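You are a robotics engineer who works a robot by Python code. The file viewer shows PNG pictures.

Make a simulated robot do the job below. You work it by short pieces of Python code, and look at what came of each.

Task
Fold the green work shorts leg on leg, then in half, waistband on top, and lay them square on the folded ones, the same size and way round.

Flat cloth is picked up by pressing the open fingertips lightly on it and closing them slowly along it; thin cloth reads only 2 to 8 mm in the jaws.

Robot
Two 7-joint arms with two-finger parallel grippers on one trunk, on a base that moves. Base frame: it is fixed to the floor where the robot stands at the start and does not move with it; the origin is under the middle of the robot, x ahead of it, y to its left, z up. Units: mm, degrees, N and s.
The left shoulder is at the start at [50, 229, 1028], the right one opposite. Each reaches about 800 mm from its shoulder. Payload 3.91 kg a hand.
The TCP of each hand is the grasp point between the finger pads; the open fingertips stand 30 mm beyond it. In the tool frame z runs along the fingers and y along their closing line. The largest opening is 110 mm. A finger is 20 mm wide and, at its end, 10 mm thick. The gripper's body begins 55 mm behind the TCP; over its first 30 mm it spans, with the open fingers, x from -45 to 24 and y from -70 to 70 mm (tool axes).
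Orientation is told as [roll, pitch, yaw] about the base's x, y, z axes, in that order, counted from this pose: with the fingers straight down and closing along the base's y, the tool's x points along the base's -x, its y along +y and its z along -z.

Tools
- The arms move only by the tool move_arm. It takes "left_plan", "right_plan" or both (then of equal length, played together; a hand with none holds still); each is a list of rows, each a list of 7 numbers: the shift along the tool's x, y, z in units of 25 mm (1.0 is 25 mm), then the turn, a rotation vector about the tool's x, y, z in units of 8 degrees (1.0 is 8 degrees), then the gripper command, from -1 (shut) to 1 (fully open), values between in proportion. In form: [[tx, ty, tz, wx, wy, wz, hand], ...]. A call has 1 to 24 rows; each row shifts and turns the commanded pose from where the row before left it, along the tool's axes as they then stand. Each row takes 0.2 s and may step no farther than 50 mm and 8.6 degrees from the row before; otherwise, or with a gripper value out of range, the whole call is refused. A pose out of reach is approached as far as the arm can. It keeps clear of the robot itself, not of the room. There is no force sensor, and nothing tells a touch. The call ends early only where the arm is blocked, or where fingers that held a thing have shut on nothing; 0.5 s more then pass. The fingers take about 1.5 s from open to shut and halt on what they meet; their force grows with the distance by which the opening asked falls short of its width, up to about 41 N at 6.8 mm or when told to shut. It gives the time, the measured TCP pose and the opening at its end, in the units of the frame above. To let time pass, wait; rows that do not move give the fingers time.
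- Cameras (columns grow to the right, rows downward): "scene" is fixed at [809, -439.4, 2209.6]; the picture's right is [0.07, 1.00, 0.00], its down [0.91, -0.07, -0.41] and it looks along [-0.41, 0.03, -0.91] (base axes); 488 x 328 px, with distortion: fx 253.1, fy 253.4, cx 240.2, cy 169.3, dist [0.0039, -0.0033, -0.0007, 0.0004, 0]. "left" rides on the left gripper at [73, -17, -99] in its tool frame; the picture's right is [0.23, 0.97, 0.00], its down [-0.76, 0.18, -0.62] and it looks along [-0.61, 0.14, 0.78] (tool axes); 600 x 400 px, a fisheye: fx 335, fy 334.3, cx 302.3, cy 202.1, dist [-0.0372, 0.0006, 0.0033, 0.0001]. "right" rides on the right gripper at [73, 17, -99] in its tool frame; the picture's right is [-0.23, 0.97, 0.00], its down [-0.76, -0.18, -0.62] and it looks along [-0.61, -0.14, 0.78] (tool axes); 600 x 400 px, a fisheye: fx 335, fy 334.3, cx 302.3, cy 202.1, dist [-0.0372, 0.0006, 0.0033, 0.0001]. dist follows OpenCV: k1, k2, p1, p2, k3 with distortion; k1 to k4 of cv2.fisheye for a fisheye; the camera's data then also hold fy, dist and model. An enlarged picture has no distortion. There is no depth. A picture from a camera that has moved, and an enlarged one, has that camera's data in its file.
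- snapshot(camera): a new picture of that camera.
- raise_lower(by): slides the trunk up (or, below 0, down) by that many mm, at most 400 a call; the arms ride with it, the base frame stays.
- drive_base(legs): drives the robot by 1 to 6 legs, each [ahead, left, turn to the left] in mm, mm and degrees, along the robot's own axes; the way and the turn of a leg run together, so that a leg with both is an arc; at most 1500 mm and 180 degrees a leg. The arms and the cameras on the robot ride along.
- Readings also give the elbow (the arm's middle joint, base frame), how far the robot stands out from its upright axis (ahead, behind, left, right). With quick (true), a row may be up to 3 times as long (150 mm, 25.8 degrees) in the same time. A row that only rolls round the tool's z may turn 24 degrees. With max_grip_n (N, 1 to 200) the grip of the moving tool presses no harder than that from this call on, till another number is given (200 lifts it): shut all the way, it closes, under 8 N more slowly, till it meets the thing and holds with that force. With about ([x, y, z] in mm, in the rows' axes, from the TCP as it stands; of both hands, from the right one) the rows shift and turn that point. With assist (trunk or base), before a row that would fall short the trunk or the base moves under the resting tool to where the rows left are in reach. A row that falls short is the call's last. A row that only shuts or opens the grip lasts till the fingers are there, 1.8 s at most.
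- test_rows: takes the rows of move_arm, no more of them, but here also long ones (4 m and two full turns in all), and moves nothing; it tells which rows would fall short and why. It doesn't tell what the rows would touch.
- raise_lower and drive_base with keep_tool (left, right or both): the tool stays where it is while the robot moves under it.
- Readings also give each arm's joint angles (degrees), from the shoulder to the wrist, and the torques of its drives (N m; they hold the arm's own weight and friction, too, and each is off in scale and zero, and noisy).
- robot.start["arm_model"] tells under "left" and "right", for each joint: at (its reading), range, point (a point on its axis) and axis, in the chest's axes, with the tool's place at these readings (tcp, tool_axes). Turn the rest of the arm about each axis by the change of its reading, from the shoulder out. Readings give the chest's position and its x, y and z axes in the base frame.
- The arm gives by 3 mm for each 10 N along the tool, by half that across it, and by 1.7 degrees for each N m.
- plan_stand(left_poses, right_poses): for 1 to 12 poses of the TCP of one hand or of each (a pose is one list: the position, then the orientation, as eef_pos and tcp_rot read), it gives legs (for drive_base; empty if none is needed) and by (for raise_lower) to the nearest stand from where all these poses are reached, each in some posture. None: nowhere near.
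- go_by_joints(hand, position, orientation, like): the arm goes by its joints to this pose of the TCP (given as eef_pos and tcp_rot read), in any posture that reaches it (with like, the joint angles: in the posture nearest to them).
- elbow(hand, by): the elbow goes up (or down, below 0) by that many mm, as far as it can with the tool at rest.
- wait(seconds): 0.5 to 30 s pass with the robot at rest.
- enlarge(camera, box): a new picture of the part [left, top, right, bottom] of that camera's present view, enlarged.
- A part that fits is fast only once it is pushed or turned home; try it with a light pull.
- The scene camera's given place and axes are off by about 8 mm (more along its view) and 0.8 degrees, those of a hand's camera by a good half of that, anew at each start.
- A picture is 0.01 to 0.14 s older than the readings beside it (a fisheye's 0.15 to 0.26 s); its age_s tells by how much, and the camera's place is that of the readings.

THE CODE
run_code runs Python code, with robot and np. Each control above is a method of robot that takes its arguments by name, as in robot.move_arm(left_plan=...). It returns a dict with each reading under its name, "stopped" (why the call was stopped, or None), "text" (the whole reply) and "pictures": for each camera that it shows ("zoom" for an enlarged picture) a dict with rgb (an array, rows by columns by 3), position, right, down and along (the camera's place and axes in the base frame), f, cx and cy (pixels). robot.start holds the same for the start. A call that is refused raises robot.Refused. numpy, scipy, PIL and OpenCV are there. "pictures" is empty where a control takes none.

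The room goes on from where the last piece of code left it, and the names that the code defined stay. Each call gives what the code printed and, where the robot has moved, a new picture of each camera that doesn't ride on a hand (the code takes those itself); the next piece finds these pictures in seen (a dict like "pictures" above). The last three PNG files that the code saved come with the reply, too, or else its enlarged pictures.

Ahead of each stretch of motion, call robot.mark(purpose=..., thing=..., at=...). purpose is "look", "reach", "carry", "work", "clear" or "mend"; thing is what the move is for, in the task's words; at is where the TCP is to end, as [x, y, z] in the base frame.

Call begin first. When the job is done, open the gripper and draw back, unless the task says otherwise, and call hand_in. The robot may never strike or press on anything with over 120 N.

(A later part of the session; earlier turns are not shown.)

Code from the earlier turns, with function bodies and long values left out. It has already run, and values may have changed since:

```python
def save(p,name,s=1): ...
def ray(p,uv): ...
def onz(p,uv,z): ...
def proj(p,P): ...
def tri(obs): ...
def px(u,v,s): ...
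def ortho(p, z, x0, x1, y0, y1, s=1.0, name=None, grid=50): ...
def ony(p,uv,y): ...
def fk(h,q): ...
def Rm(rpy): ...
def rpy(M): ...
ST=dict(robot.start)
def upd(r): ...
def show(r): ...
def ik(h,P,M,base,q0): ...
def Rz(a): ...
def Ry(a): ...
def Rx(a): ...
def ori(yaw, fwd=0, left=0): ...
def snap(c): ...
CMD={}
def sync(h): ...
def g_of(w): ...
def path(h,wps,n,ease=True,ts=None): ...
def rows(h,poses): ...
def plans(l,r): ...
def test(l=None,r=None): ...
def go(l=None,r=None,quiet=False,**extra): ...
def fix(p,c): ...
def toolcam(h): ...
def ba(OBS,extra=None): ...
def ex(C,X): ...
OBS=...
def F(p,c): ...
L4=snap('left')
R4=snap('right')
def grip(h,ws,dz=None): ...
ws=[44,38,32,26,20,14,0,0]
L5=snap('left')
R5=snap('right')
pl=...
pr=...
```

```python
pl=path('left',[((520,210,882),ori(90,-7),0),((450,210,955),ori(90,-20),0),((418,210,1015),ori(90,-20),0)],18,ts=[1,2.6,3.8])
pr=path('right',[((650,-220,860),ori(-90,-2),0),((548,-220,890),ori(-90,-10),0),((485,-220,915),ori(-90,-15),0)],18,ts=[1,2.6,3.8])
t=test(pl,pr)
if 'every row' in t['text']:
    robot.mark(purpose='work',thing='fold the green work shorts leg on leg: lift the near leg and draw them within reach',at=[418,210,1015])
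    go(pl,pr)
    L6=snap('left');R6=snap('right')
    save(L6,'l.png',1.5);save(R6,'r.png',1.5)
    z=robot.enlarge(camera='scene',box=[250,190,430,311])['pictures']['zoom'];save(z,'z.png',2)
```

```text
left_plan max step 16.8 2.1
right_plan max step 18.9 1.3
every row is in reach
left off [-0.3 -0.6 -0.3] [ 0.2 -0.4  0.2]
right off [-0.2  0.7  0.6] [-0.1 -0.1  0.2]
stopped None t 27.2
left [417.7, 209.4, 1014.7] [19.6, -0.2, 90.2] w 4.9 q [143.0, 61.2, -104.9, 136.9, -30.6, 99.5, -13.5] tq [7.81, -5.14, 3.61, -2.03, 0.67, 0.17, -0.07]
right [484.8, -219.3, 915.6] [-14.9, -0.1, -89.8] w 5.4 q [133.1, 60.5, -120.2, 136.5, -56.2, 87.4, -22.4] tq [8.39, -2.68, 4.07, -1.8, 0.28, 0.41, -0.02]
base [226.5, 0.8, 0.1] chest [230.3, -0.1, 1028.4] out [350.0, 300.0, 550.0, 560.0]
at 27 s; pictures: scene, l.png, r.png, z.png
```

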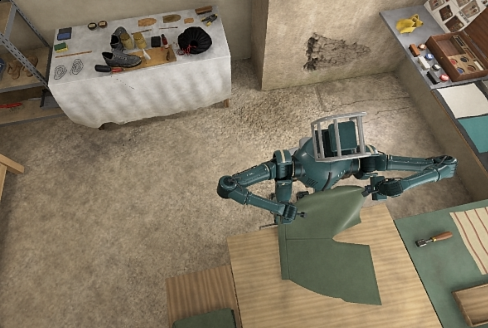

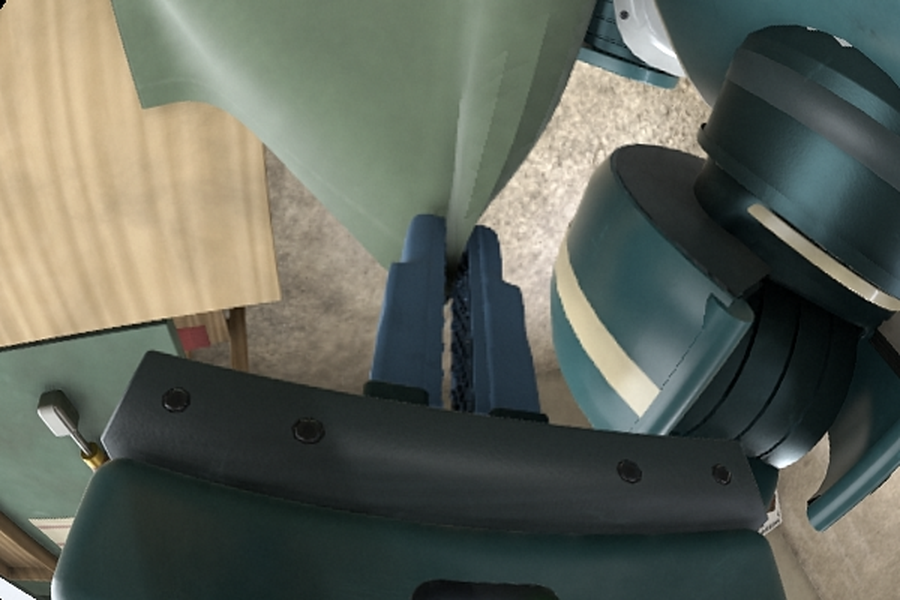

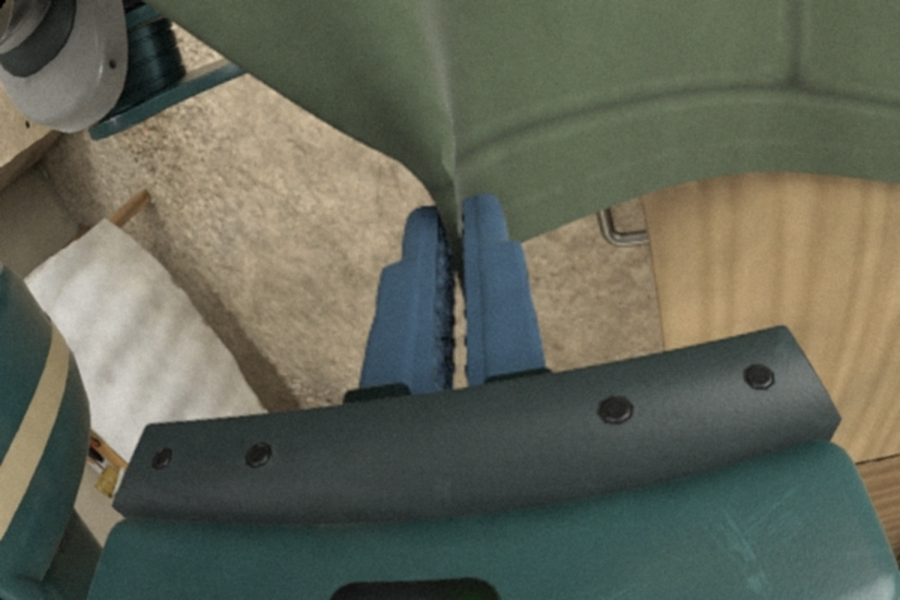

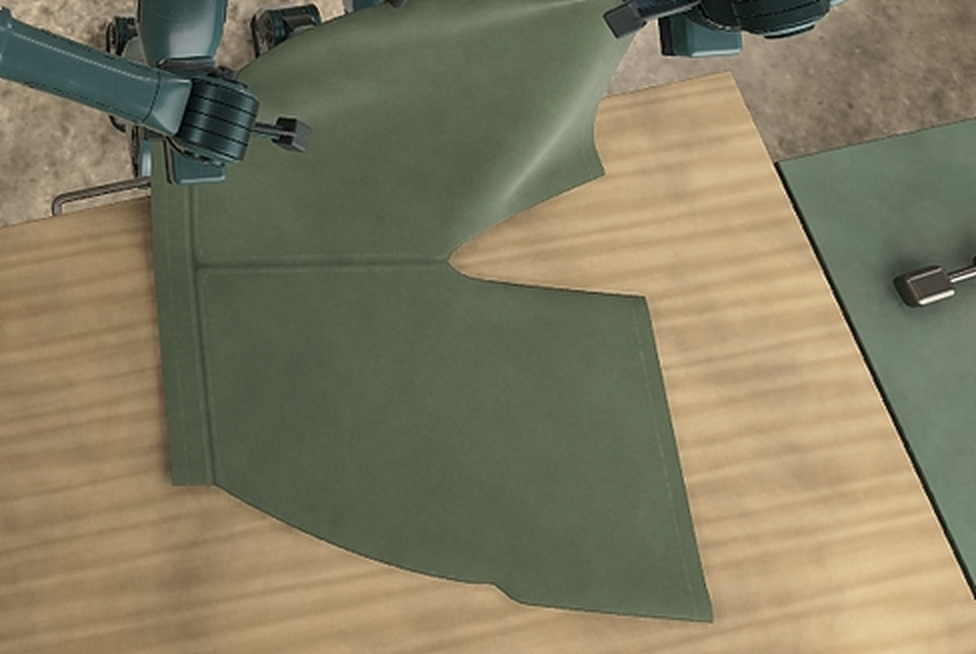

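```python
def ex2(C,X):
    r=ex(C,X)
    r+=[(X['tFL'][2]-799.5)/1.,(X['tFR'][2]-799.5)/1.,(X['sFL'][2]-X['sFR'][2])/1.5]
    return r
OBS+=[('hN','left',L4,503,318,1.5),('wN','right',R4,424,309,1.5)]
OBS=OBS[:-2]
OBS+=[('tFL','left',L6,280,301,1.5),('gb','left',L6,171,321,1.5),('tFL','scene',z,733,71,2)]
CAL,X,s=ba(OBS,ex2)
for c in CAL: print(c,CAL[c].round(2))
for n in X: print(n,X[n].round(1))
z6=z
for n,uv,zz in(('T',(197,268),806),('crotch',(447,261),804),('wF',(174,485),810),('wF2',(215,485),808),('hF',(713,622),808),('iF',(646,297),804),('iN',(605,175),804)):
    print(n,onz(F(z6,'scene'),px(*uv,2),zz).round(0))
a=ortho(F(z6,'scene'),805,450,1000,-330,330,1.5,'o1.png',50)
```

```text
left [ 2.62 -4.58 -8.59  0.11 -0.07 -0.13]
right [ 0.49  0.24 -1.58  0.02 -0.71 -0.51]
scene [-1.82 -0.3   4.25 -0.15 -0.98 -0.16]
T [ 852.7 -197.3  804. ]
crotch [845.5  52.1 800.1]
gb [541.  409.1 791.3]
hN [523.  231.4 805.7]
iF [874.1 241.2 802.7]
iN [804.3 239.7 802.7]
pNL [ 911.6 -515.3  823.1]
pNR [ 952.  -785.2  823.8]
sFL [ 714.  -513.1  789. ]
sFR [ 762.  -846.1  788.5]
tFL [444.9 387.1 799.4]
tFR [ 574.1 -519.2  799.4]
wF [1043.7 -231.9  811. ]
wN [ 658.5 -242.8  808.1]
wN2 [ 654.7 -203.5  806.2]
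T [ 609. -202.  806.]
crotch [618.  47. 804.]
wF [ 804. -251.  810.]
wF2 [ 806. -212.  808.]
hF [945. 216. 808.]
iF [664. 234. 804.]
iN [543. 224. 804.]
at 27 s; pictures: o1.png
```

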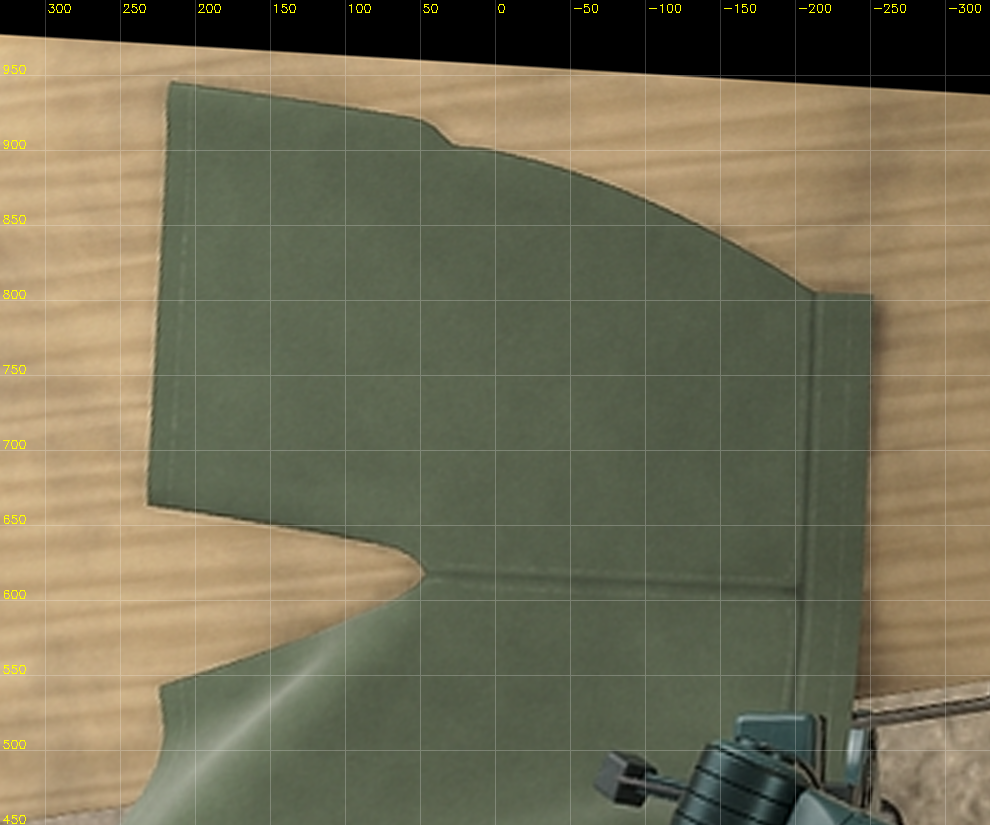

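```python
def tip(P,M): return np.array(P,float)-30*M[:,2]
def wp(P,M,w): return (tip(P,M),M,w)
def drive(legs,**kw):
    old={h:(np.array(ST[h+'_eef_pos']),Rm(ST[h+'_tcp_rot'])) for h in('left','right')}
    r=upd(robot.drive_base(legs=legs,**kw))
    for h in old: sync(h)
    show(r);return r
pl=path('left',[wp((480,208,1037),ori(90,-13),0),wp((565,206,1066),ori(90,-5),0)],8)
pr=path('right',[wp((522,-221,919),ori(-90,-15),0),wp((575,-222,938),ori(-90,-15),0)],8)
t=test(pl,pr)
if 'every row' in t['text']:
    robot.mark(purpose='work',thing='fold the green work shorts leg on leg',at=[637,206,1096])
    go(pl,pr,quiet=True)
    drive([[70,0,0]])
    L7=snap('left');R7=snap('right')
    save(L7,'l.png',1.5);save(R7,'r.png',1.5)
    z=robot.enlarge(camera='scene',box=[250,190,430,311])['pictures']['zoom'];save(z,'z.png',2)
```

```text
left_plan max step 25.0 2.4
right_plan max step 16.3 0.0
every row is in reach
left off [-0.1 -0.3  0.1] [-0.2  0.1 -0. ]
right off [-0.2  0.3  0.8] [ 0.1 -0.1  0.2]
stopped None t 30.9
left [638.6, 205.8, 1095.4] [5.1, 0.2, 90.0] w 4.9 q [141.2, 47.7, -104.1, 106.1, -45.8, 106.6, -29.6] tq [12.57, -3.3, 5.44, -2.07, 0.03, 0.09, -0.14]
right [653.7, -221.3, 967.2] [-14.9, 0.0, -89.8] w 5.4 q [131.3, 50.4, -117.3, 112.5, -52.3, 95.1, -35.0] tq [11.36, -2.14, 5.06, -2.33, 0.12, 0.33, -0.01]
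base [299.9, 2.7, -0.0] chest [301.0, 0.1, 1028.1] out [460.0, 300.0, 510.0, 530.0]
at 33 s; pictures: scene, l.png, r.png, z.png
```

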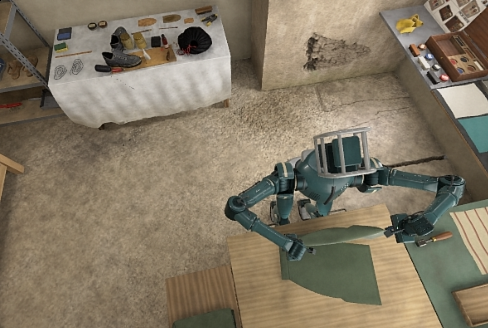

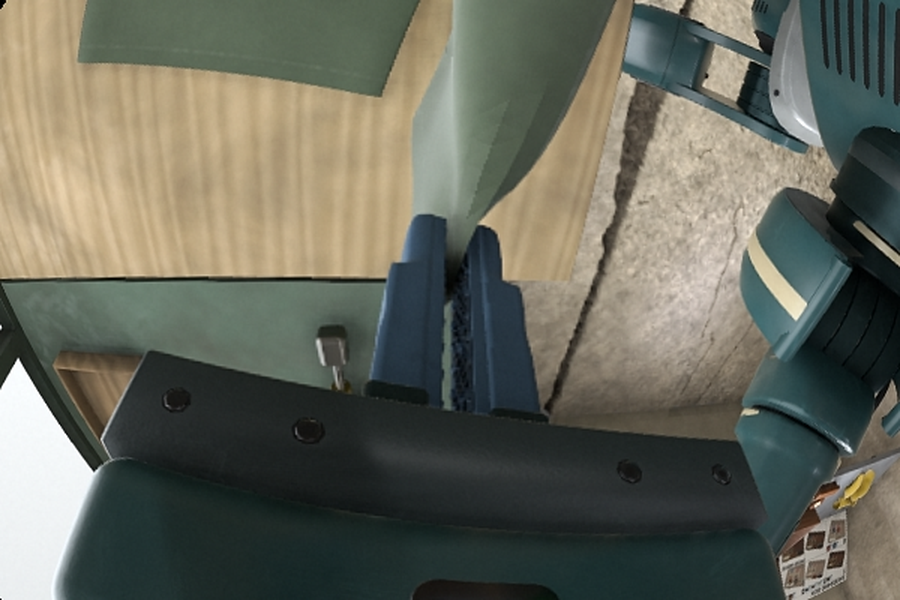

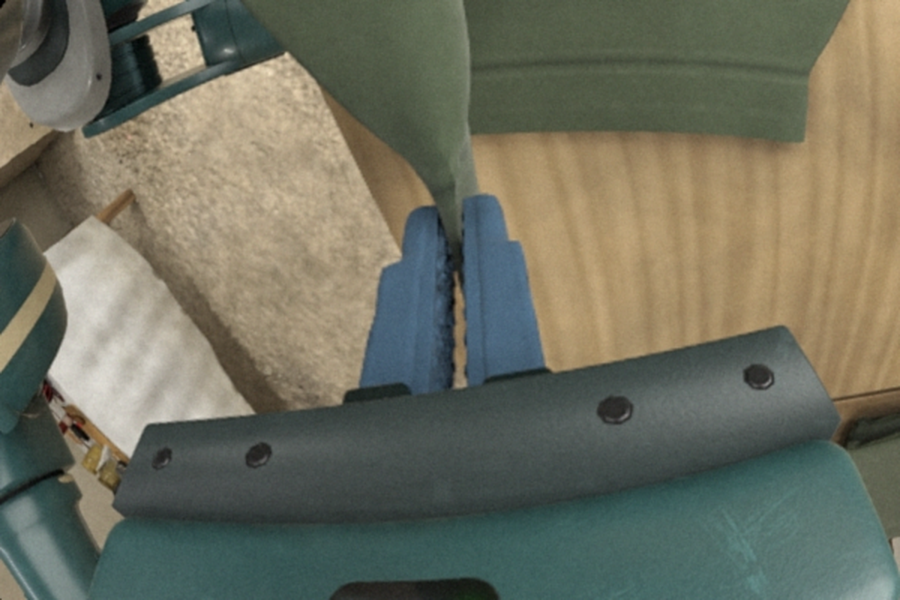

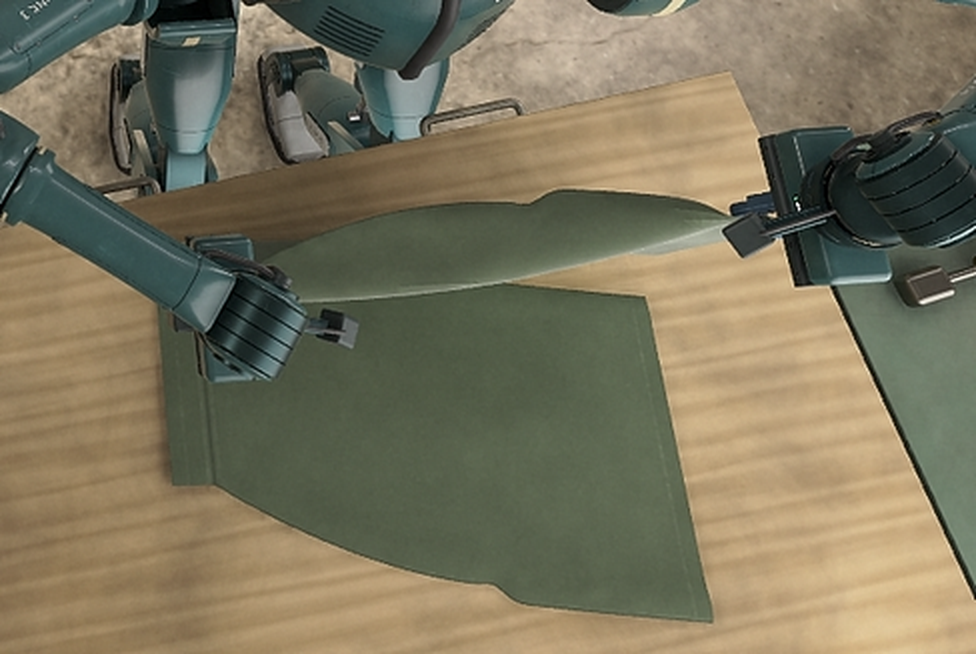

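```python
pl=path('left',[wp((770,202,1024),ori(90,-8),0),wp((865,199,925),ori(90,-10),0),wp((906,197,828),ori(90,-10),0)],14,ts=[1,2,2.9])
pr=path('right',[wp((703,-224,915),ori(-90,-22),0),wp((747,-226,868),ori(-90,-30),0),wp((768,-228,830),ori(-90,-35),0)],14,ts=[1,2,2.9])
t=test(pl,pr)
if 'every row' in t['text']:
    robot.mark(purpose='work',thing='fold the green work shorts leg on leg',at=[911,197,858])
    go(pl,pr)
    L8=snap('left');R8=snap('right')
    save(L8,'l.png',1.5);save(R8,'r.png',1.5)
    z=robot.enlarge(camera='scene',box=[250,207,430,328])['pictures']['zoom'];save(z,'z.png',2)
```

```text
left_plan max step 36.3 0.7
right_plan max step 17.9 2.0
every row is in reach
left off [-0.2 -0.4  0.1] [-0.1 -0.2  0. ]
right off [0.6 0.5 0.3] [ 0.1 -0.  -0.1]
stopped None t 37.0
left [911.0, 196.6, 857.6] [9.8, 0.1, 90.0] w 4.9 q [98.2, 13.0, -112.6, 35.3, -65.0, 94.1, -70.3] tq [23.11, -0.78, 3.45, -1.3, -0.18, 0.15, -0.11]
right [785.8, -227.5, 854.9] [-35.0, 0.1, -90.1] w 5.4 q [103.4, 26.5, -121.5, 61.9, -49.9, 105.1, -61.3] tq [17.61, 0.02, 4.03, -1.33, 0.13, 0.62, -0.01]
base [300.3, 2.7, -0.0] chest [301.0, 0.2, 1028.1] out [690.0, 300.0, 350.0, 420.0]
at 38 s; pictures: scene, l.png, r.png, z.png
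```

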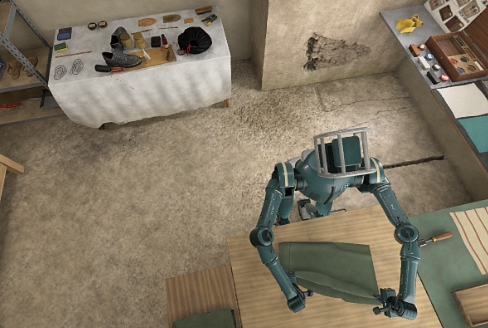

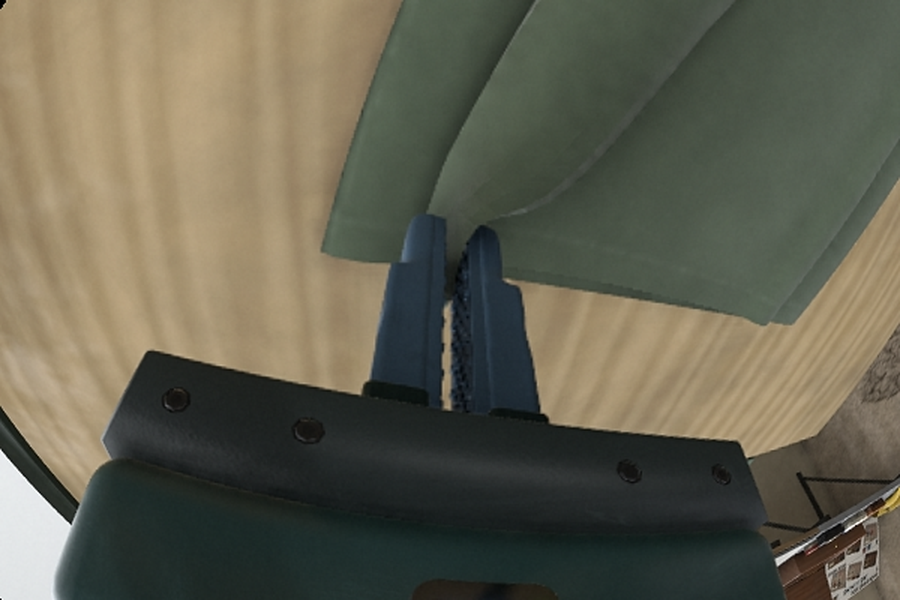

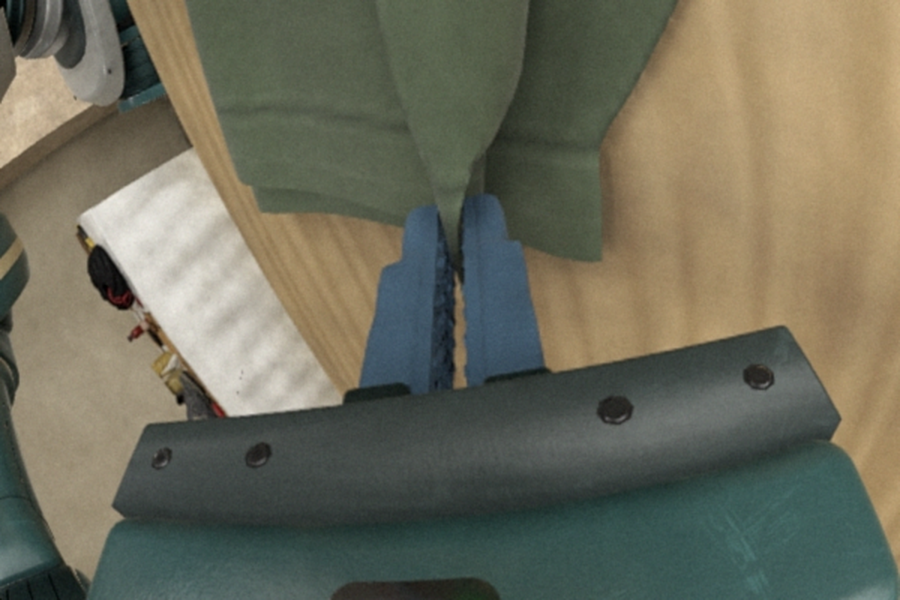

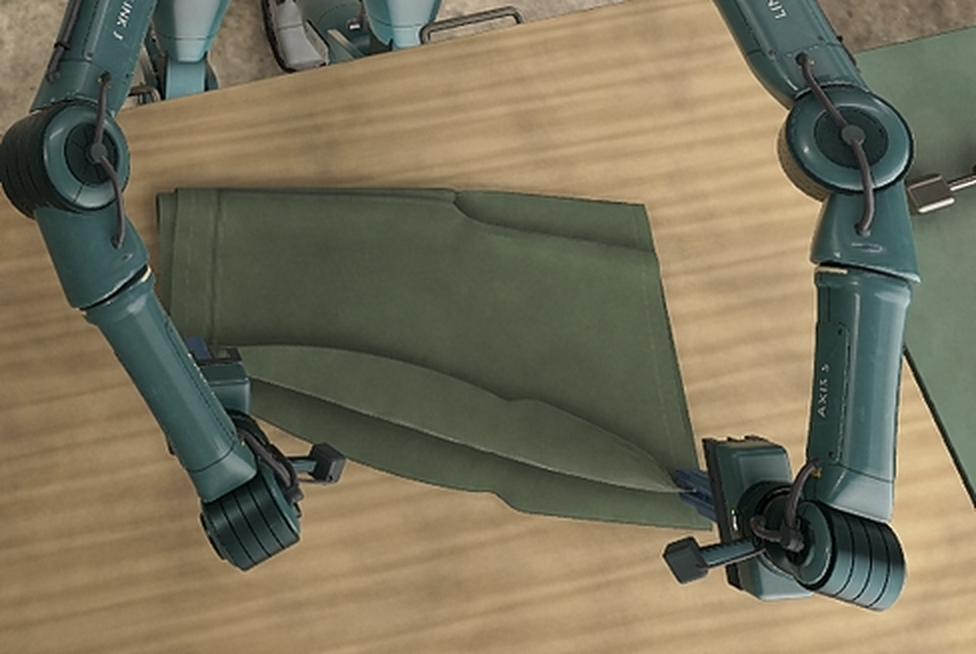

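```python
z8=z
a=ortho(F(z8,'scene'),812,560,1000,-330,330,1.6,'o1.png',50)
za=robot.enlarge(camera='left',box=[200,40,560,280])['pictures']['zoom'];save(za,'za.png',1.6)
zb=robot.enlarge(camera='right',box=[120,0,440,215])['pictures']['zoom'];save(zb,'zb.png',1.6)
print('upper inner',tri([(F(L8,'left'),px(768,323,1.5)),(F(z8,'scene'),px(658,251,2))]))
print('lower inner',tri([(F(L8,'left'),px(792,323,1.5)),(F(z8,'scene'),px(646,204,2))]))
print('lower outer',tri([(F(L8,'left'),px(322,251,1.5)),(F(z8,'scene'),px(712,529,2))]))
```

```text
upper inner (array([707.8, 229.2, 810.8]), [1.3, 1.3])
lower inner (array([662.9, 235.6, 799.5]), [0.6, 0.6])
lower outer (array([945. , 218. , 802.1]), [0.2, 0.2])
at 38 s; pictures: o1.png, za.png, zb.png
```

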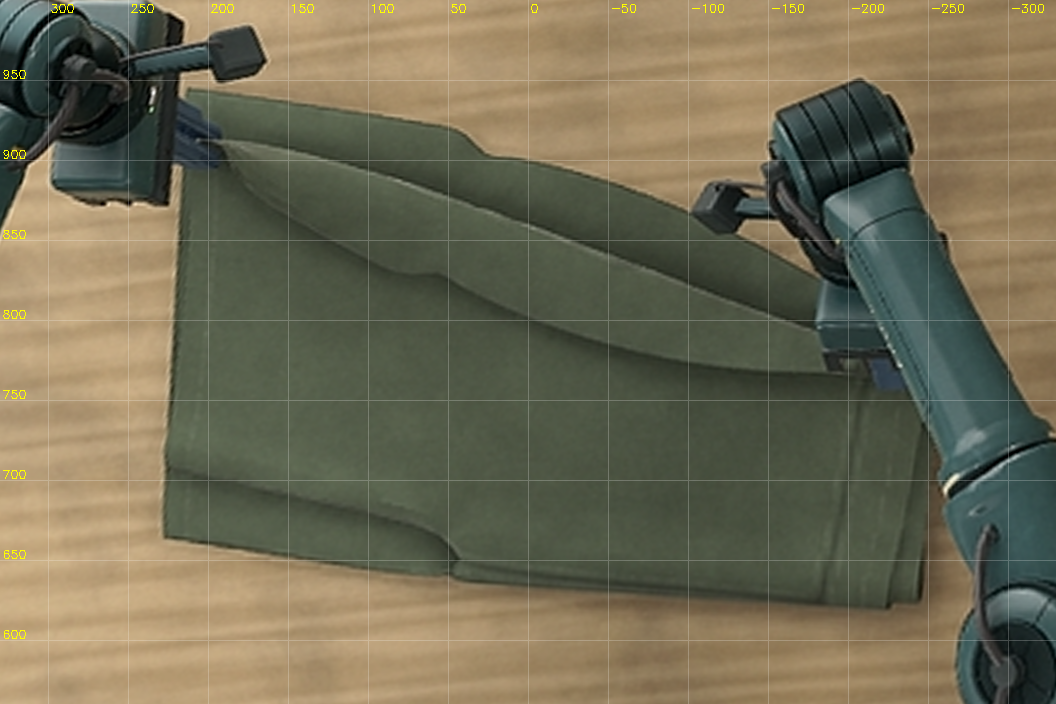

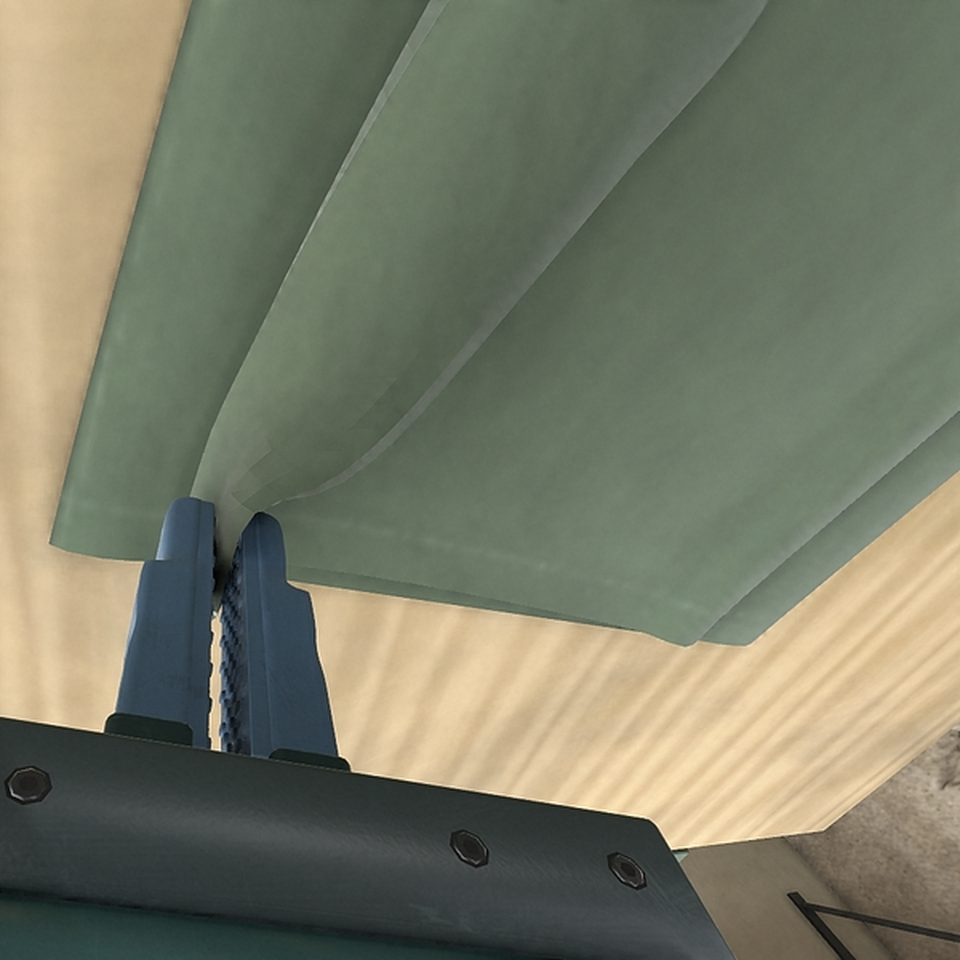

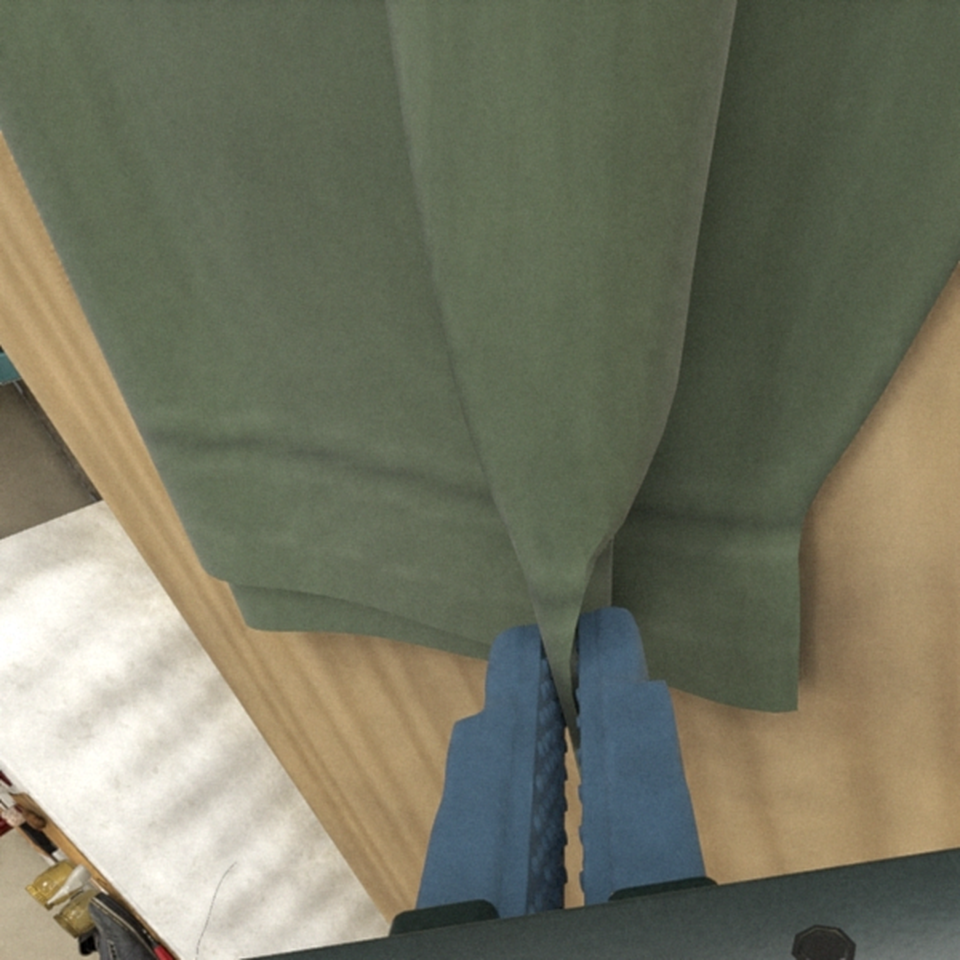

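```python
robot.mark(purpose='work',thing='lay the upper leg of the green work shorts down',at=[898,202,854])
pl=path('left',[wp((893,202,825),ori(90,-10),0)],3)
pr=path('right',[wp((762,-229,829),ori(-90,-35),0)],3)
go(pl,pr,quiet=True)
robot.mark(purpose='clear',thing='green work shorts',at=[905,202,930])
pl=path('left',[wp((893,202,828),ori(90,-10),40),wp((895,202,840),ori(90,-9),70),wp((895,202,905),ori(90,-3),70)],11,ease=False,ts=[4,7,11])
pr=path('right',[wp((762,-229,836),ori(-90,-33),40),wp((764,-229,852),ori(-90,-28),70),wp((765,-229,905),ori(-90,-12),70)],11,ease=False,ts=[4,7,11])
t=test(pl,pr)
if 'every row' in t['text']:
    go(pl,pr)
    L9=snap('left');R9=snap('right')
    save(L9,'l.png',1.5);save(R9,'r.png',1.5)
    z9=robot.enlarge(camera='scene',box=[250,207,430,328])['pictures']['zoom'];save(z9,'z.png',2)
```

```text
left off [-0.2 -0.7  0.7] [-0.2 -0.3  0. ]
right off [0.5 0.  0. ] [ 0.2 -0.1 -0.2]
left_plan max step 22.2 1.5
right_plan max step 17.9 4.0
every row is in reach
left off [ 0.3  0.  -0.4] [-0.1  0.1 -0. ]
right off [-0.6 -0.1  0.7] [-0.1  0.1 -0. ]
stopped None t 41.8
left [896.9, 202.0, 934.6] [3.1, 0.1, 90.0] w 69.5 q [109.6, 21.3, -113.0, 52.7, -64.7, 91.9, -62.5] tq [22.82, -1.51, 4.84, -1.32, 0.14, 0.03, -0.04]
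right [770.6, -229.1, 935.0] [-12.1, -0.1, -90.0] w 70.0 q [120.8, 39.0, -119.3, 87.4, -58.1, 92.3, -49.4] tq [14.85, -1.88, 5.52, -2.03, 0.2, 0.2, -0.05]
base [300.2, 2.7, -0.0] chest [301.1, 0.1, 1028.4] out [660.0, 300.0, 400.0, 480.0]
at 42 s; pictures: scene, l.png, r.png, z.png
```

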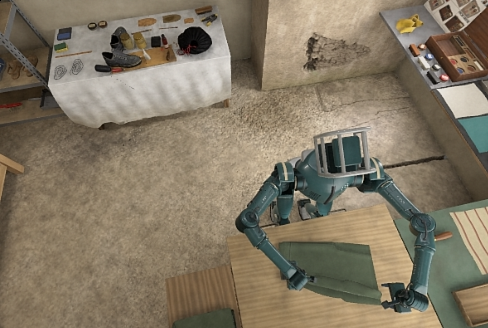

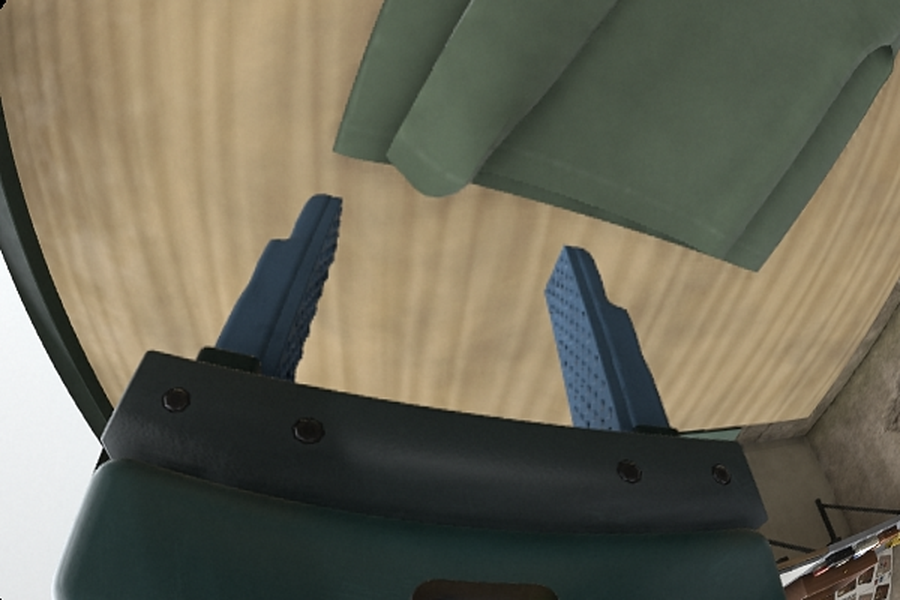

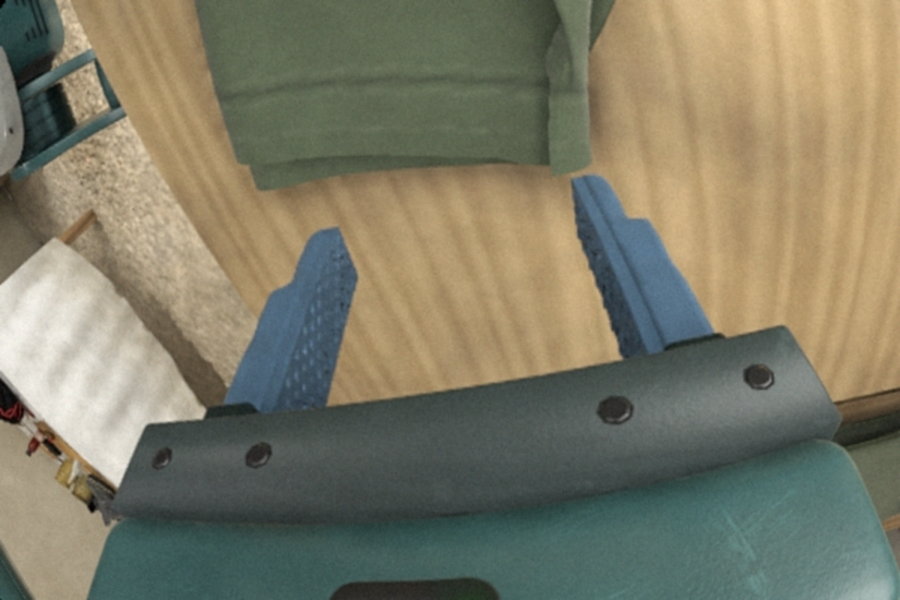

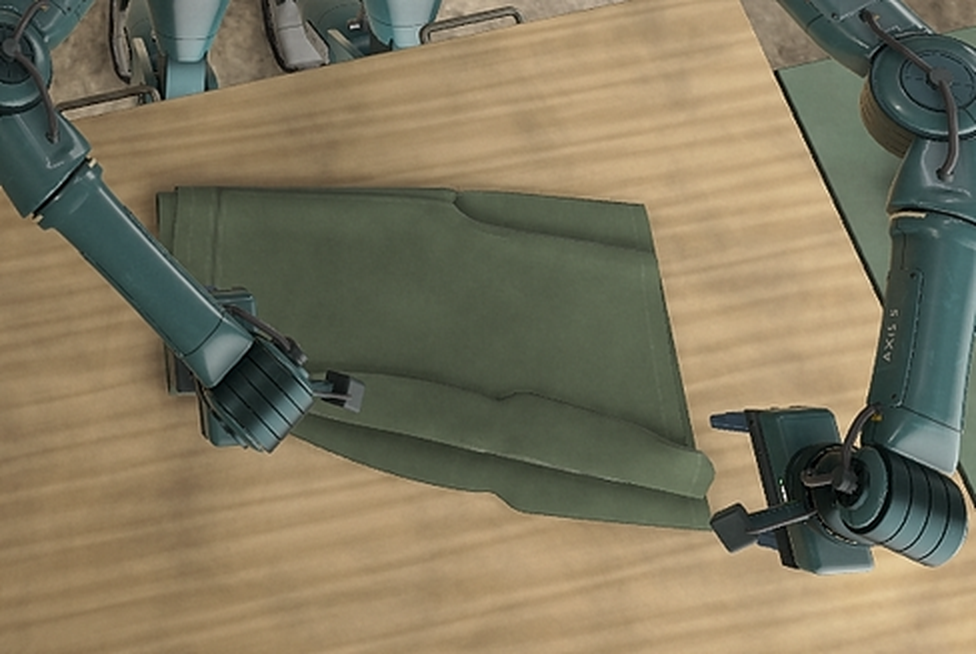

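```python
a=ortho(F(z9,'scene'),818,560,1000,-330,330,1.6,'o1.png',50)
za=robot.enlarge(camera='left',box=[200,0,440,160])['pictures']['zoom'];save(za,'za.png',1.5)
zb=robot.enlarge(camera='right',box=[290,0,450,130])['pictures']['zoom'];save(zb,'zb.png',1.5)
print('flap hem',tri([(F(L9,'left'),px(445,196,1.5)),(F(z9,'scene'),px(715,468,2))]))
print('ridge hem',tri([(F(L9,'left'),px(387,157,1.5)),(F(z9,'scene'),px(703,498,2))]))
```

```text
flap hem (array([893.4, 207.9, 855.6]), [1.1, 1.1])
ridge hem (array([919.1, 210.4, 816.5]), [0.1, 0.1])
at 42 s; pictures: o1.png, za.png, zb.png
```

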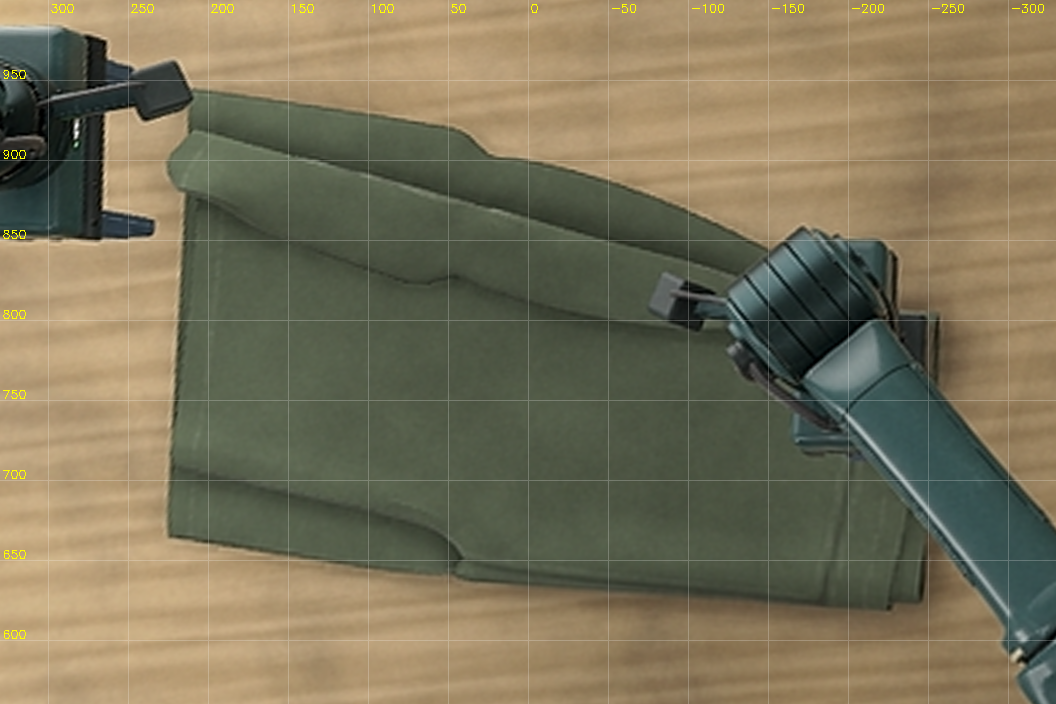

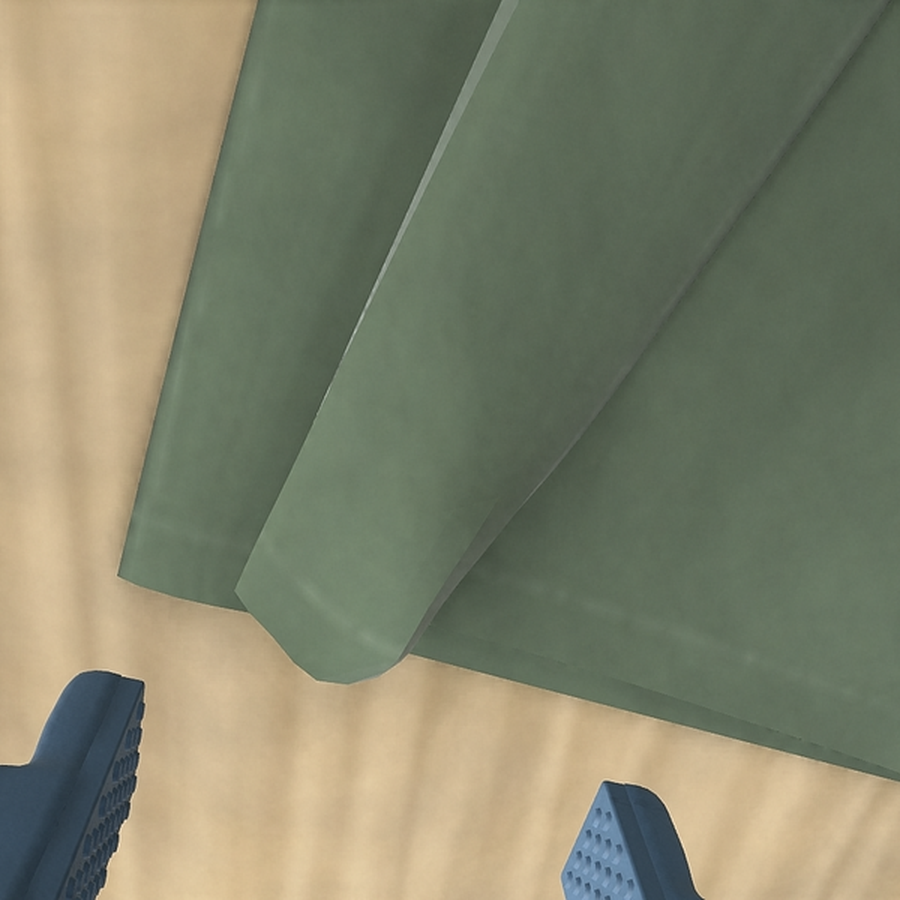

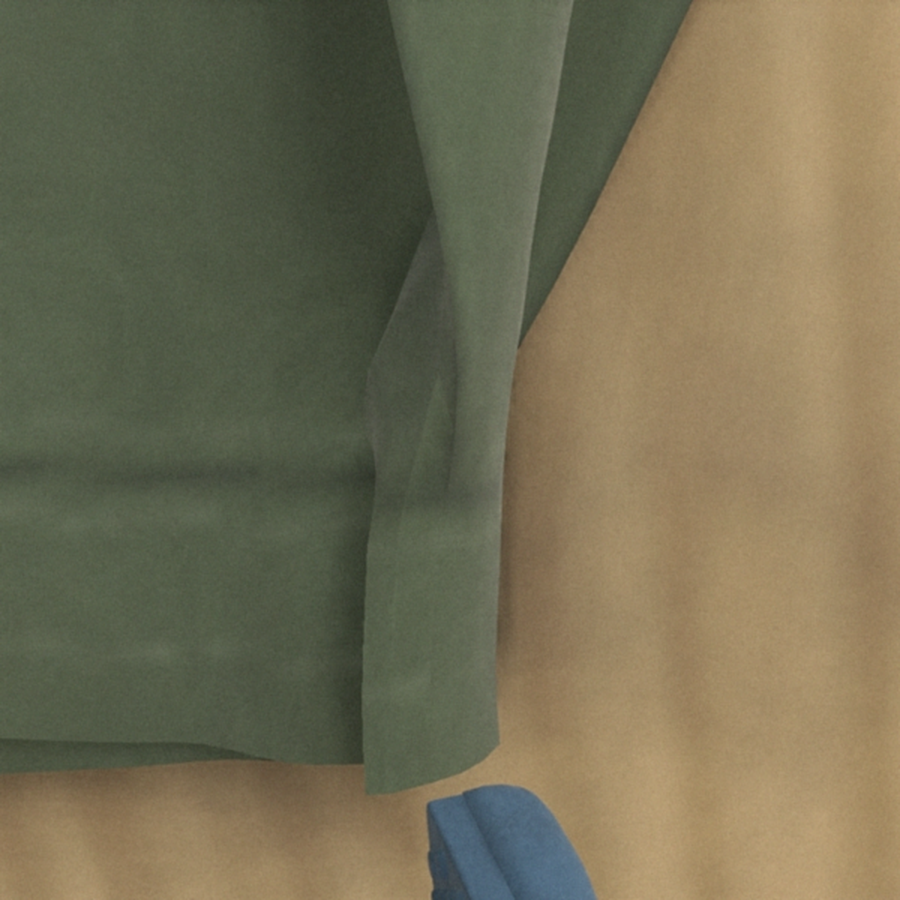

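```python
robot.mark(purpose='mend',thing='turned-back side seam of the green work shorts',at=[820,130,845])
pl=path('left',[wp((835,145,885),ori(150,3),105),wp((820,130,822),ori(165,5),110)],16,ts=[2.2,3])
pr=path('right',[wp((768,-105,885),ori(-175,0),105),wp((763,-82,822),ori(-195,0),110)],16,ts=[2.2,3])
t=test(pl,pr)
if 'every row' in t['text']:
    go(pl,pr)
    L10=snap('left');R10=snap('right')
    save(L10,'l.png',1.5);save(R10,'r.png',1.5)
```

```text
left_plan max step 16.5 6.1
right_plan max step 16.6 8.7
every row is in reach
Traceback (most recent call last):
  File "code27", line 7, in <module>
    go(pl,pr)
    ~~^^^^^^^
  File "code9", line 40, in go
    res=upd(robot.move_arm(**plans(l,r),**extra))
            ~~~~~~~~~~~~~~^^^^^^^^^^^^^^^^^^^^^^
Refused: row 8 steps farther than a row can; nothing moved
at 42 s; pictures: scene
```

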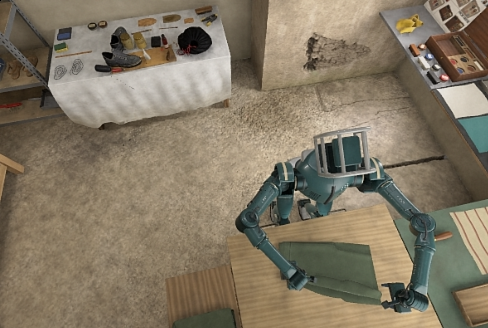

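```python
pl=path('left',[wp((835,145,885),ori(150,3),105),wp((820,130,822),ori(165,5),110)],18,ts=[2.2,3])
pr=path('right',[wp((768,-105,885),ori(-175,0),105),wp((763,-82,822),ori(-195,0),110)],18,ts=[2.2,3])
t=test(pl,pr)
if 'every row' in t['text']:
    go(pl,pr)
    L10=snap('left');R10=snap('right')
    save(L10,'l.png',1.5);save(R10,'r.png',1.5)
```

```text
left_plan max step 14.7 5.5
right_plan max step 14.8 7.8
every row is in reach
left off [-0.1  0.1  0.4] [-0.2  0.2  0. ]
right off [-0.3  0.   0.7] [-0.1  0.1 -0.1]
stopped None t 45.9
left [817.3, 130.1, 852.3] [-1.1, 4.7, 165.0] w 108.6 q [115.7, 24.9, -124.9, 89.6, -69.0, 65.7, 39.4] tq [18.89, -0.16, 5.87, -1.28, -0.21, -0.24, -0.08]
right [762.7, -82.0, 852.7] [0.1, -0.1, 164.9] w 108.6 q [121.0, 17.8, -128.6, 96.0, -59.8, 62.7, 75.5] tq [14.61, 0.93, 4.74, -2.13, -0.07, 0.11, -0.02]
base [300.3, 2.7, -0.0] chest [301.0, 0.1, 1028.1] out [610.0, 300.0, 420.0, 380.0]
at 46 s; pictures: scene, l.png, r.png
```

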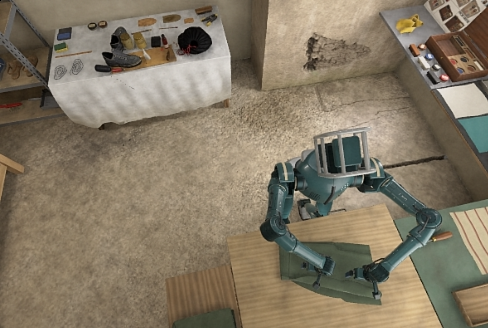

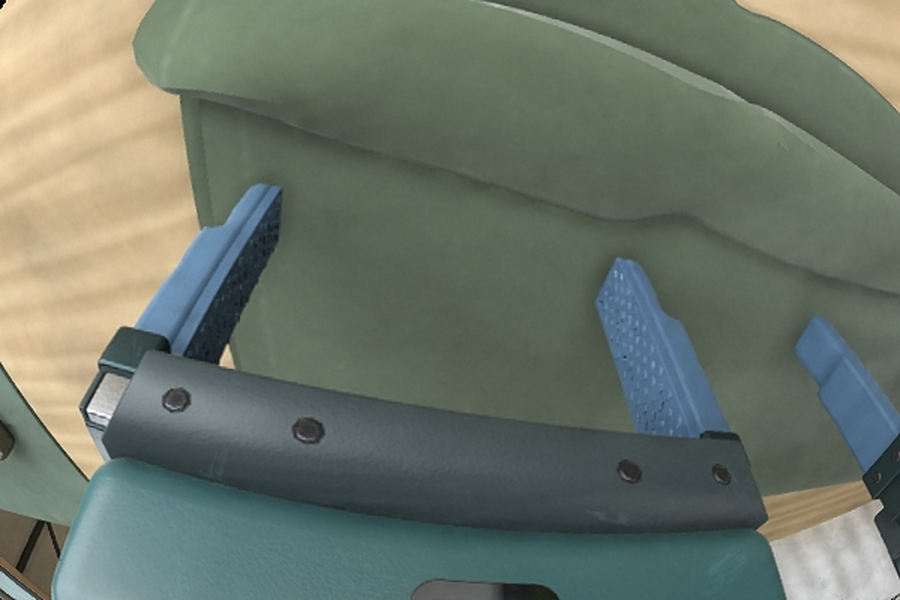

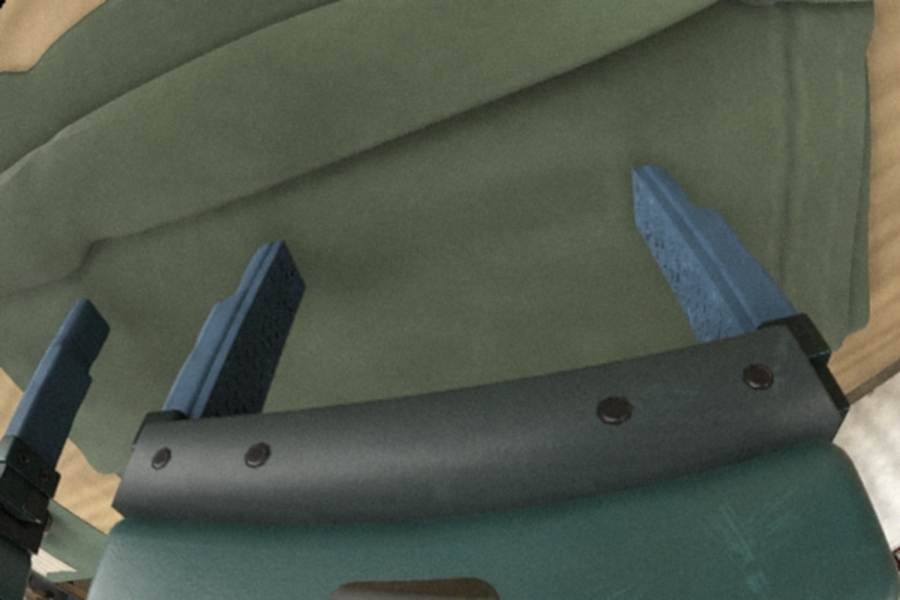

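```python
Lf,Rf=F(L10,'left'),F(R10,'right')
print('flap notch',tri([(Lf,px(687,213,1.5)),(Rf,px(92,243,1.5))]),tri([(Lf,px(687,213,1.5)),(Rf,px(92,243,1.5)),(F(z9,'scene'),px(517,393,2))]))
print('ridge',tri([(Lf,px(750,104,1.5)),(Rf,px(62,132,1.5))]))
print('lower notch',tri([(Lf,px(750,13,1.5)),(Rf,px(28,70,1.5))]))
print('hem top',tri([(Lf,px(133,45,1.5)),(F(z9,'scene'),px(715,468,2)),(F(L9,'left'),px(445,196,1.5))]))
```

```text
flap notch (array([829.5,  48.1, 815.5]), [1.5, 1.5]) (array([827.9,  54.7, 817.4]), [6.9, 5.1, 10.1])
ridge (array([870.8,  26.9, 811.6]), [0.5, 0.5])
lower notch (array([903.2,  27.5, 807.7]), [0.2, 0.2])
hem top (array([895. , 211.4, 845.3]), [4.8, 2.7, 3.0])
at 46 s; pictures: none, as the robot has not moved
```

```python
robot.mark(purpose='mend',thing='stroke the side seam of the green work shorts flat',at=[945,97,880])
d=np.array([np.cos(np.radians(15)),-np.sin(np.radians(15)),0])
def st(p0,s,z): return np.array([p0[0],p0[1],z])+d*s
pL=(820,130);pR=(763,-82)
prof=[(4,812),(40,811.5),(75,816),(110,824),(135,838),(142,875)]
pl=path('left',[wp(st(pL,s,z),ori(165,5+s*0.03),110) for s,z in prof],20,ease=False,ts=[2,6,10,14,17,20])
pr=path('right',[wp(st(pR,s,z+.5),ori(-195,0),110) for s,z in prof],20,ease=False,ts=[2,6,10,14,17,20])
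t=test(pl,pr)
if 'every row' in t['text']:
    go(pl,pr)
    L11=snap('left');R11=snap('right')
    save(L11,'l.png',1.5);save(R11,'r.png',1.5)
    z11=robot.enlarge(camera='scene',box=[250,207,430,328])['pictures']['zoom'];save(z11,'z.png',2)
```

```text
left_plan max step 15.3 0.3
right_plan max step 15.3 0.0
every row is in reach
left off [-0.  -0.5  0.5] [-0.2  0.2  0.1]
right off [-0.1 -0.2  0.4] [0.1 0.1 0.1]
stopped None t 50.5
left [952.3, 92.7, 905.1] [-2.2, 8.8, 164.9] w 108.6 q [105.0, 3.1, -117.2, 37.6, -64.6, 78.8, 15.6] tq [24.11, 0.68, 3.2, -1.6, -0.11, -0.3, -0.07]
right [900.1, -119.0, 905.9] [-0.1, -0.1, 165.1] w 108.6 q [110.2, 11.2, -120.8, 52.9, -57.9, 82.5, 48.9] tq [18.38, 0.46, 4.12, -2.61, -0.04, 0.07, 0.08]
base [300.3, 2.7, -0.0] chest [301.1, 0.1, 1028.2] out [730.0, 300.0, 300.0, 350.0]
at 51 s; pictures: scene, l.png, r.png, z.png
```

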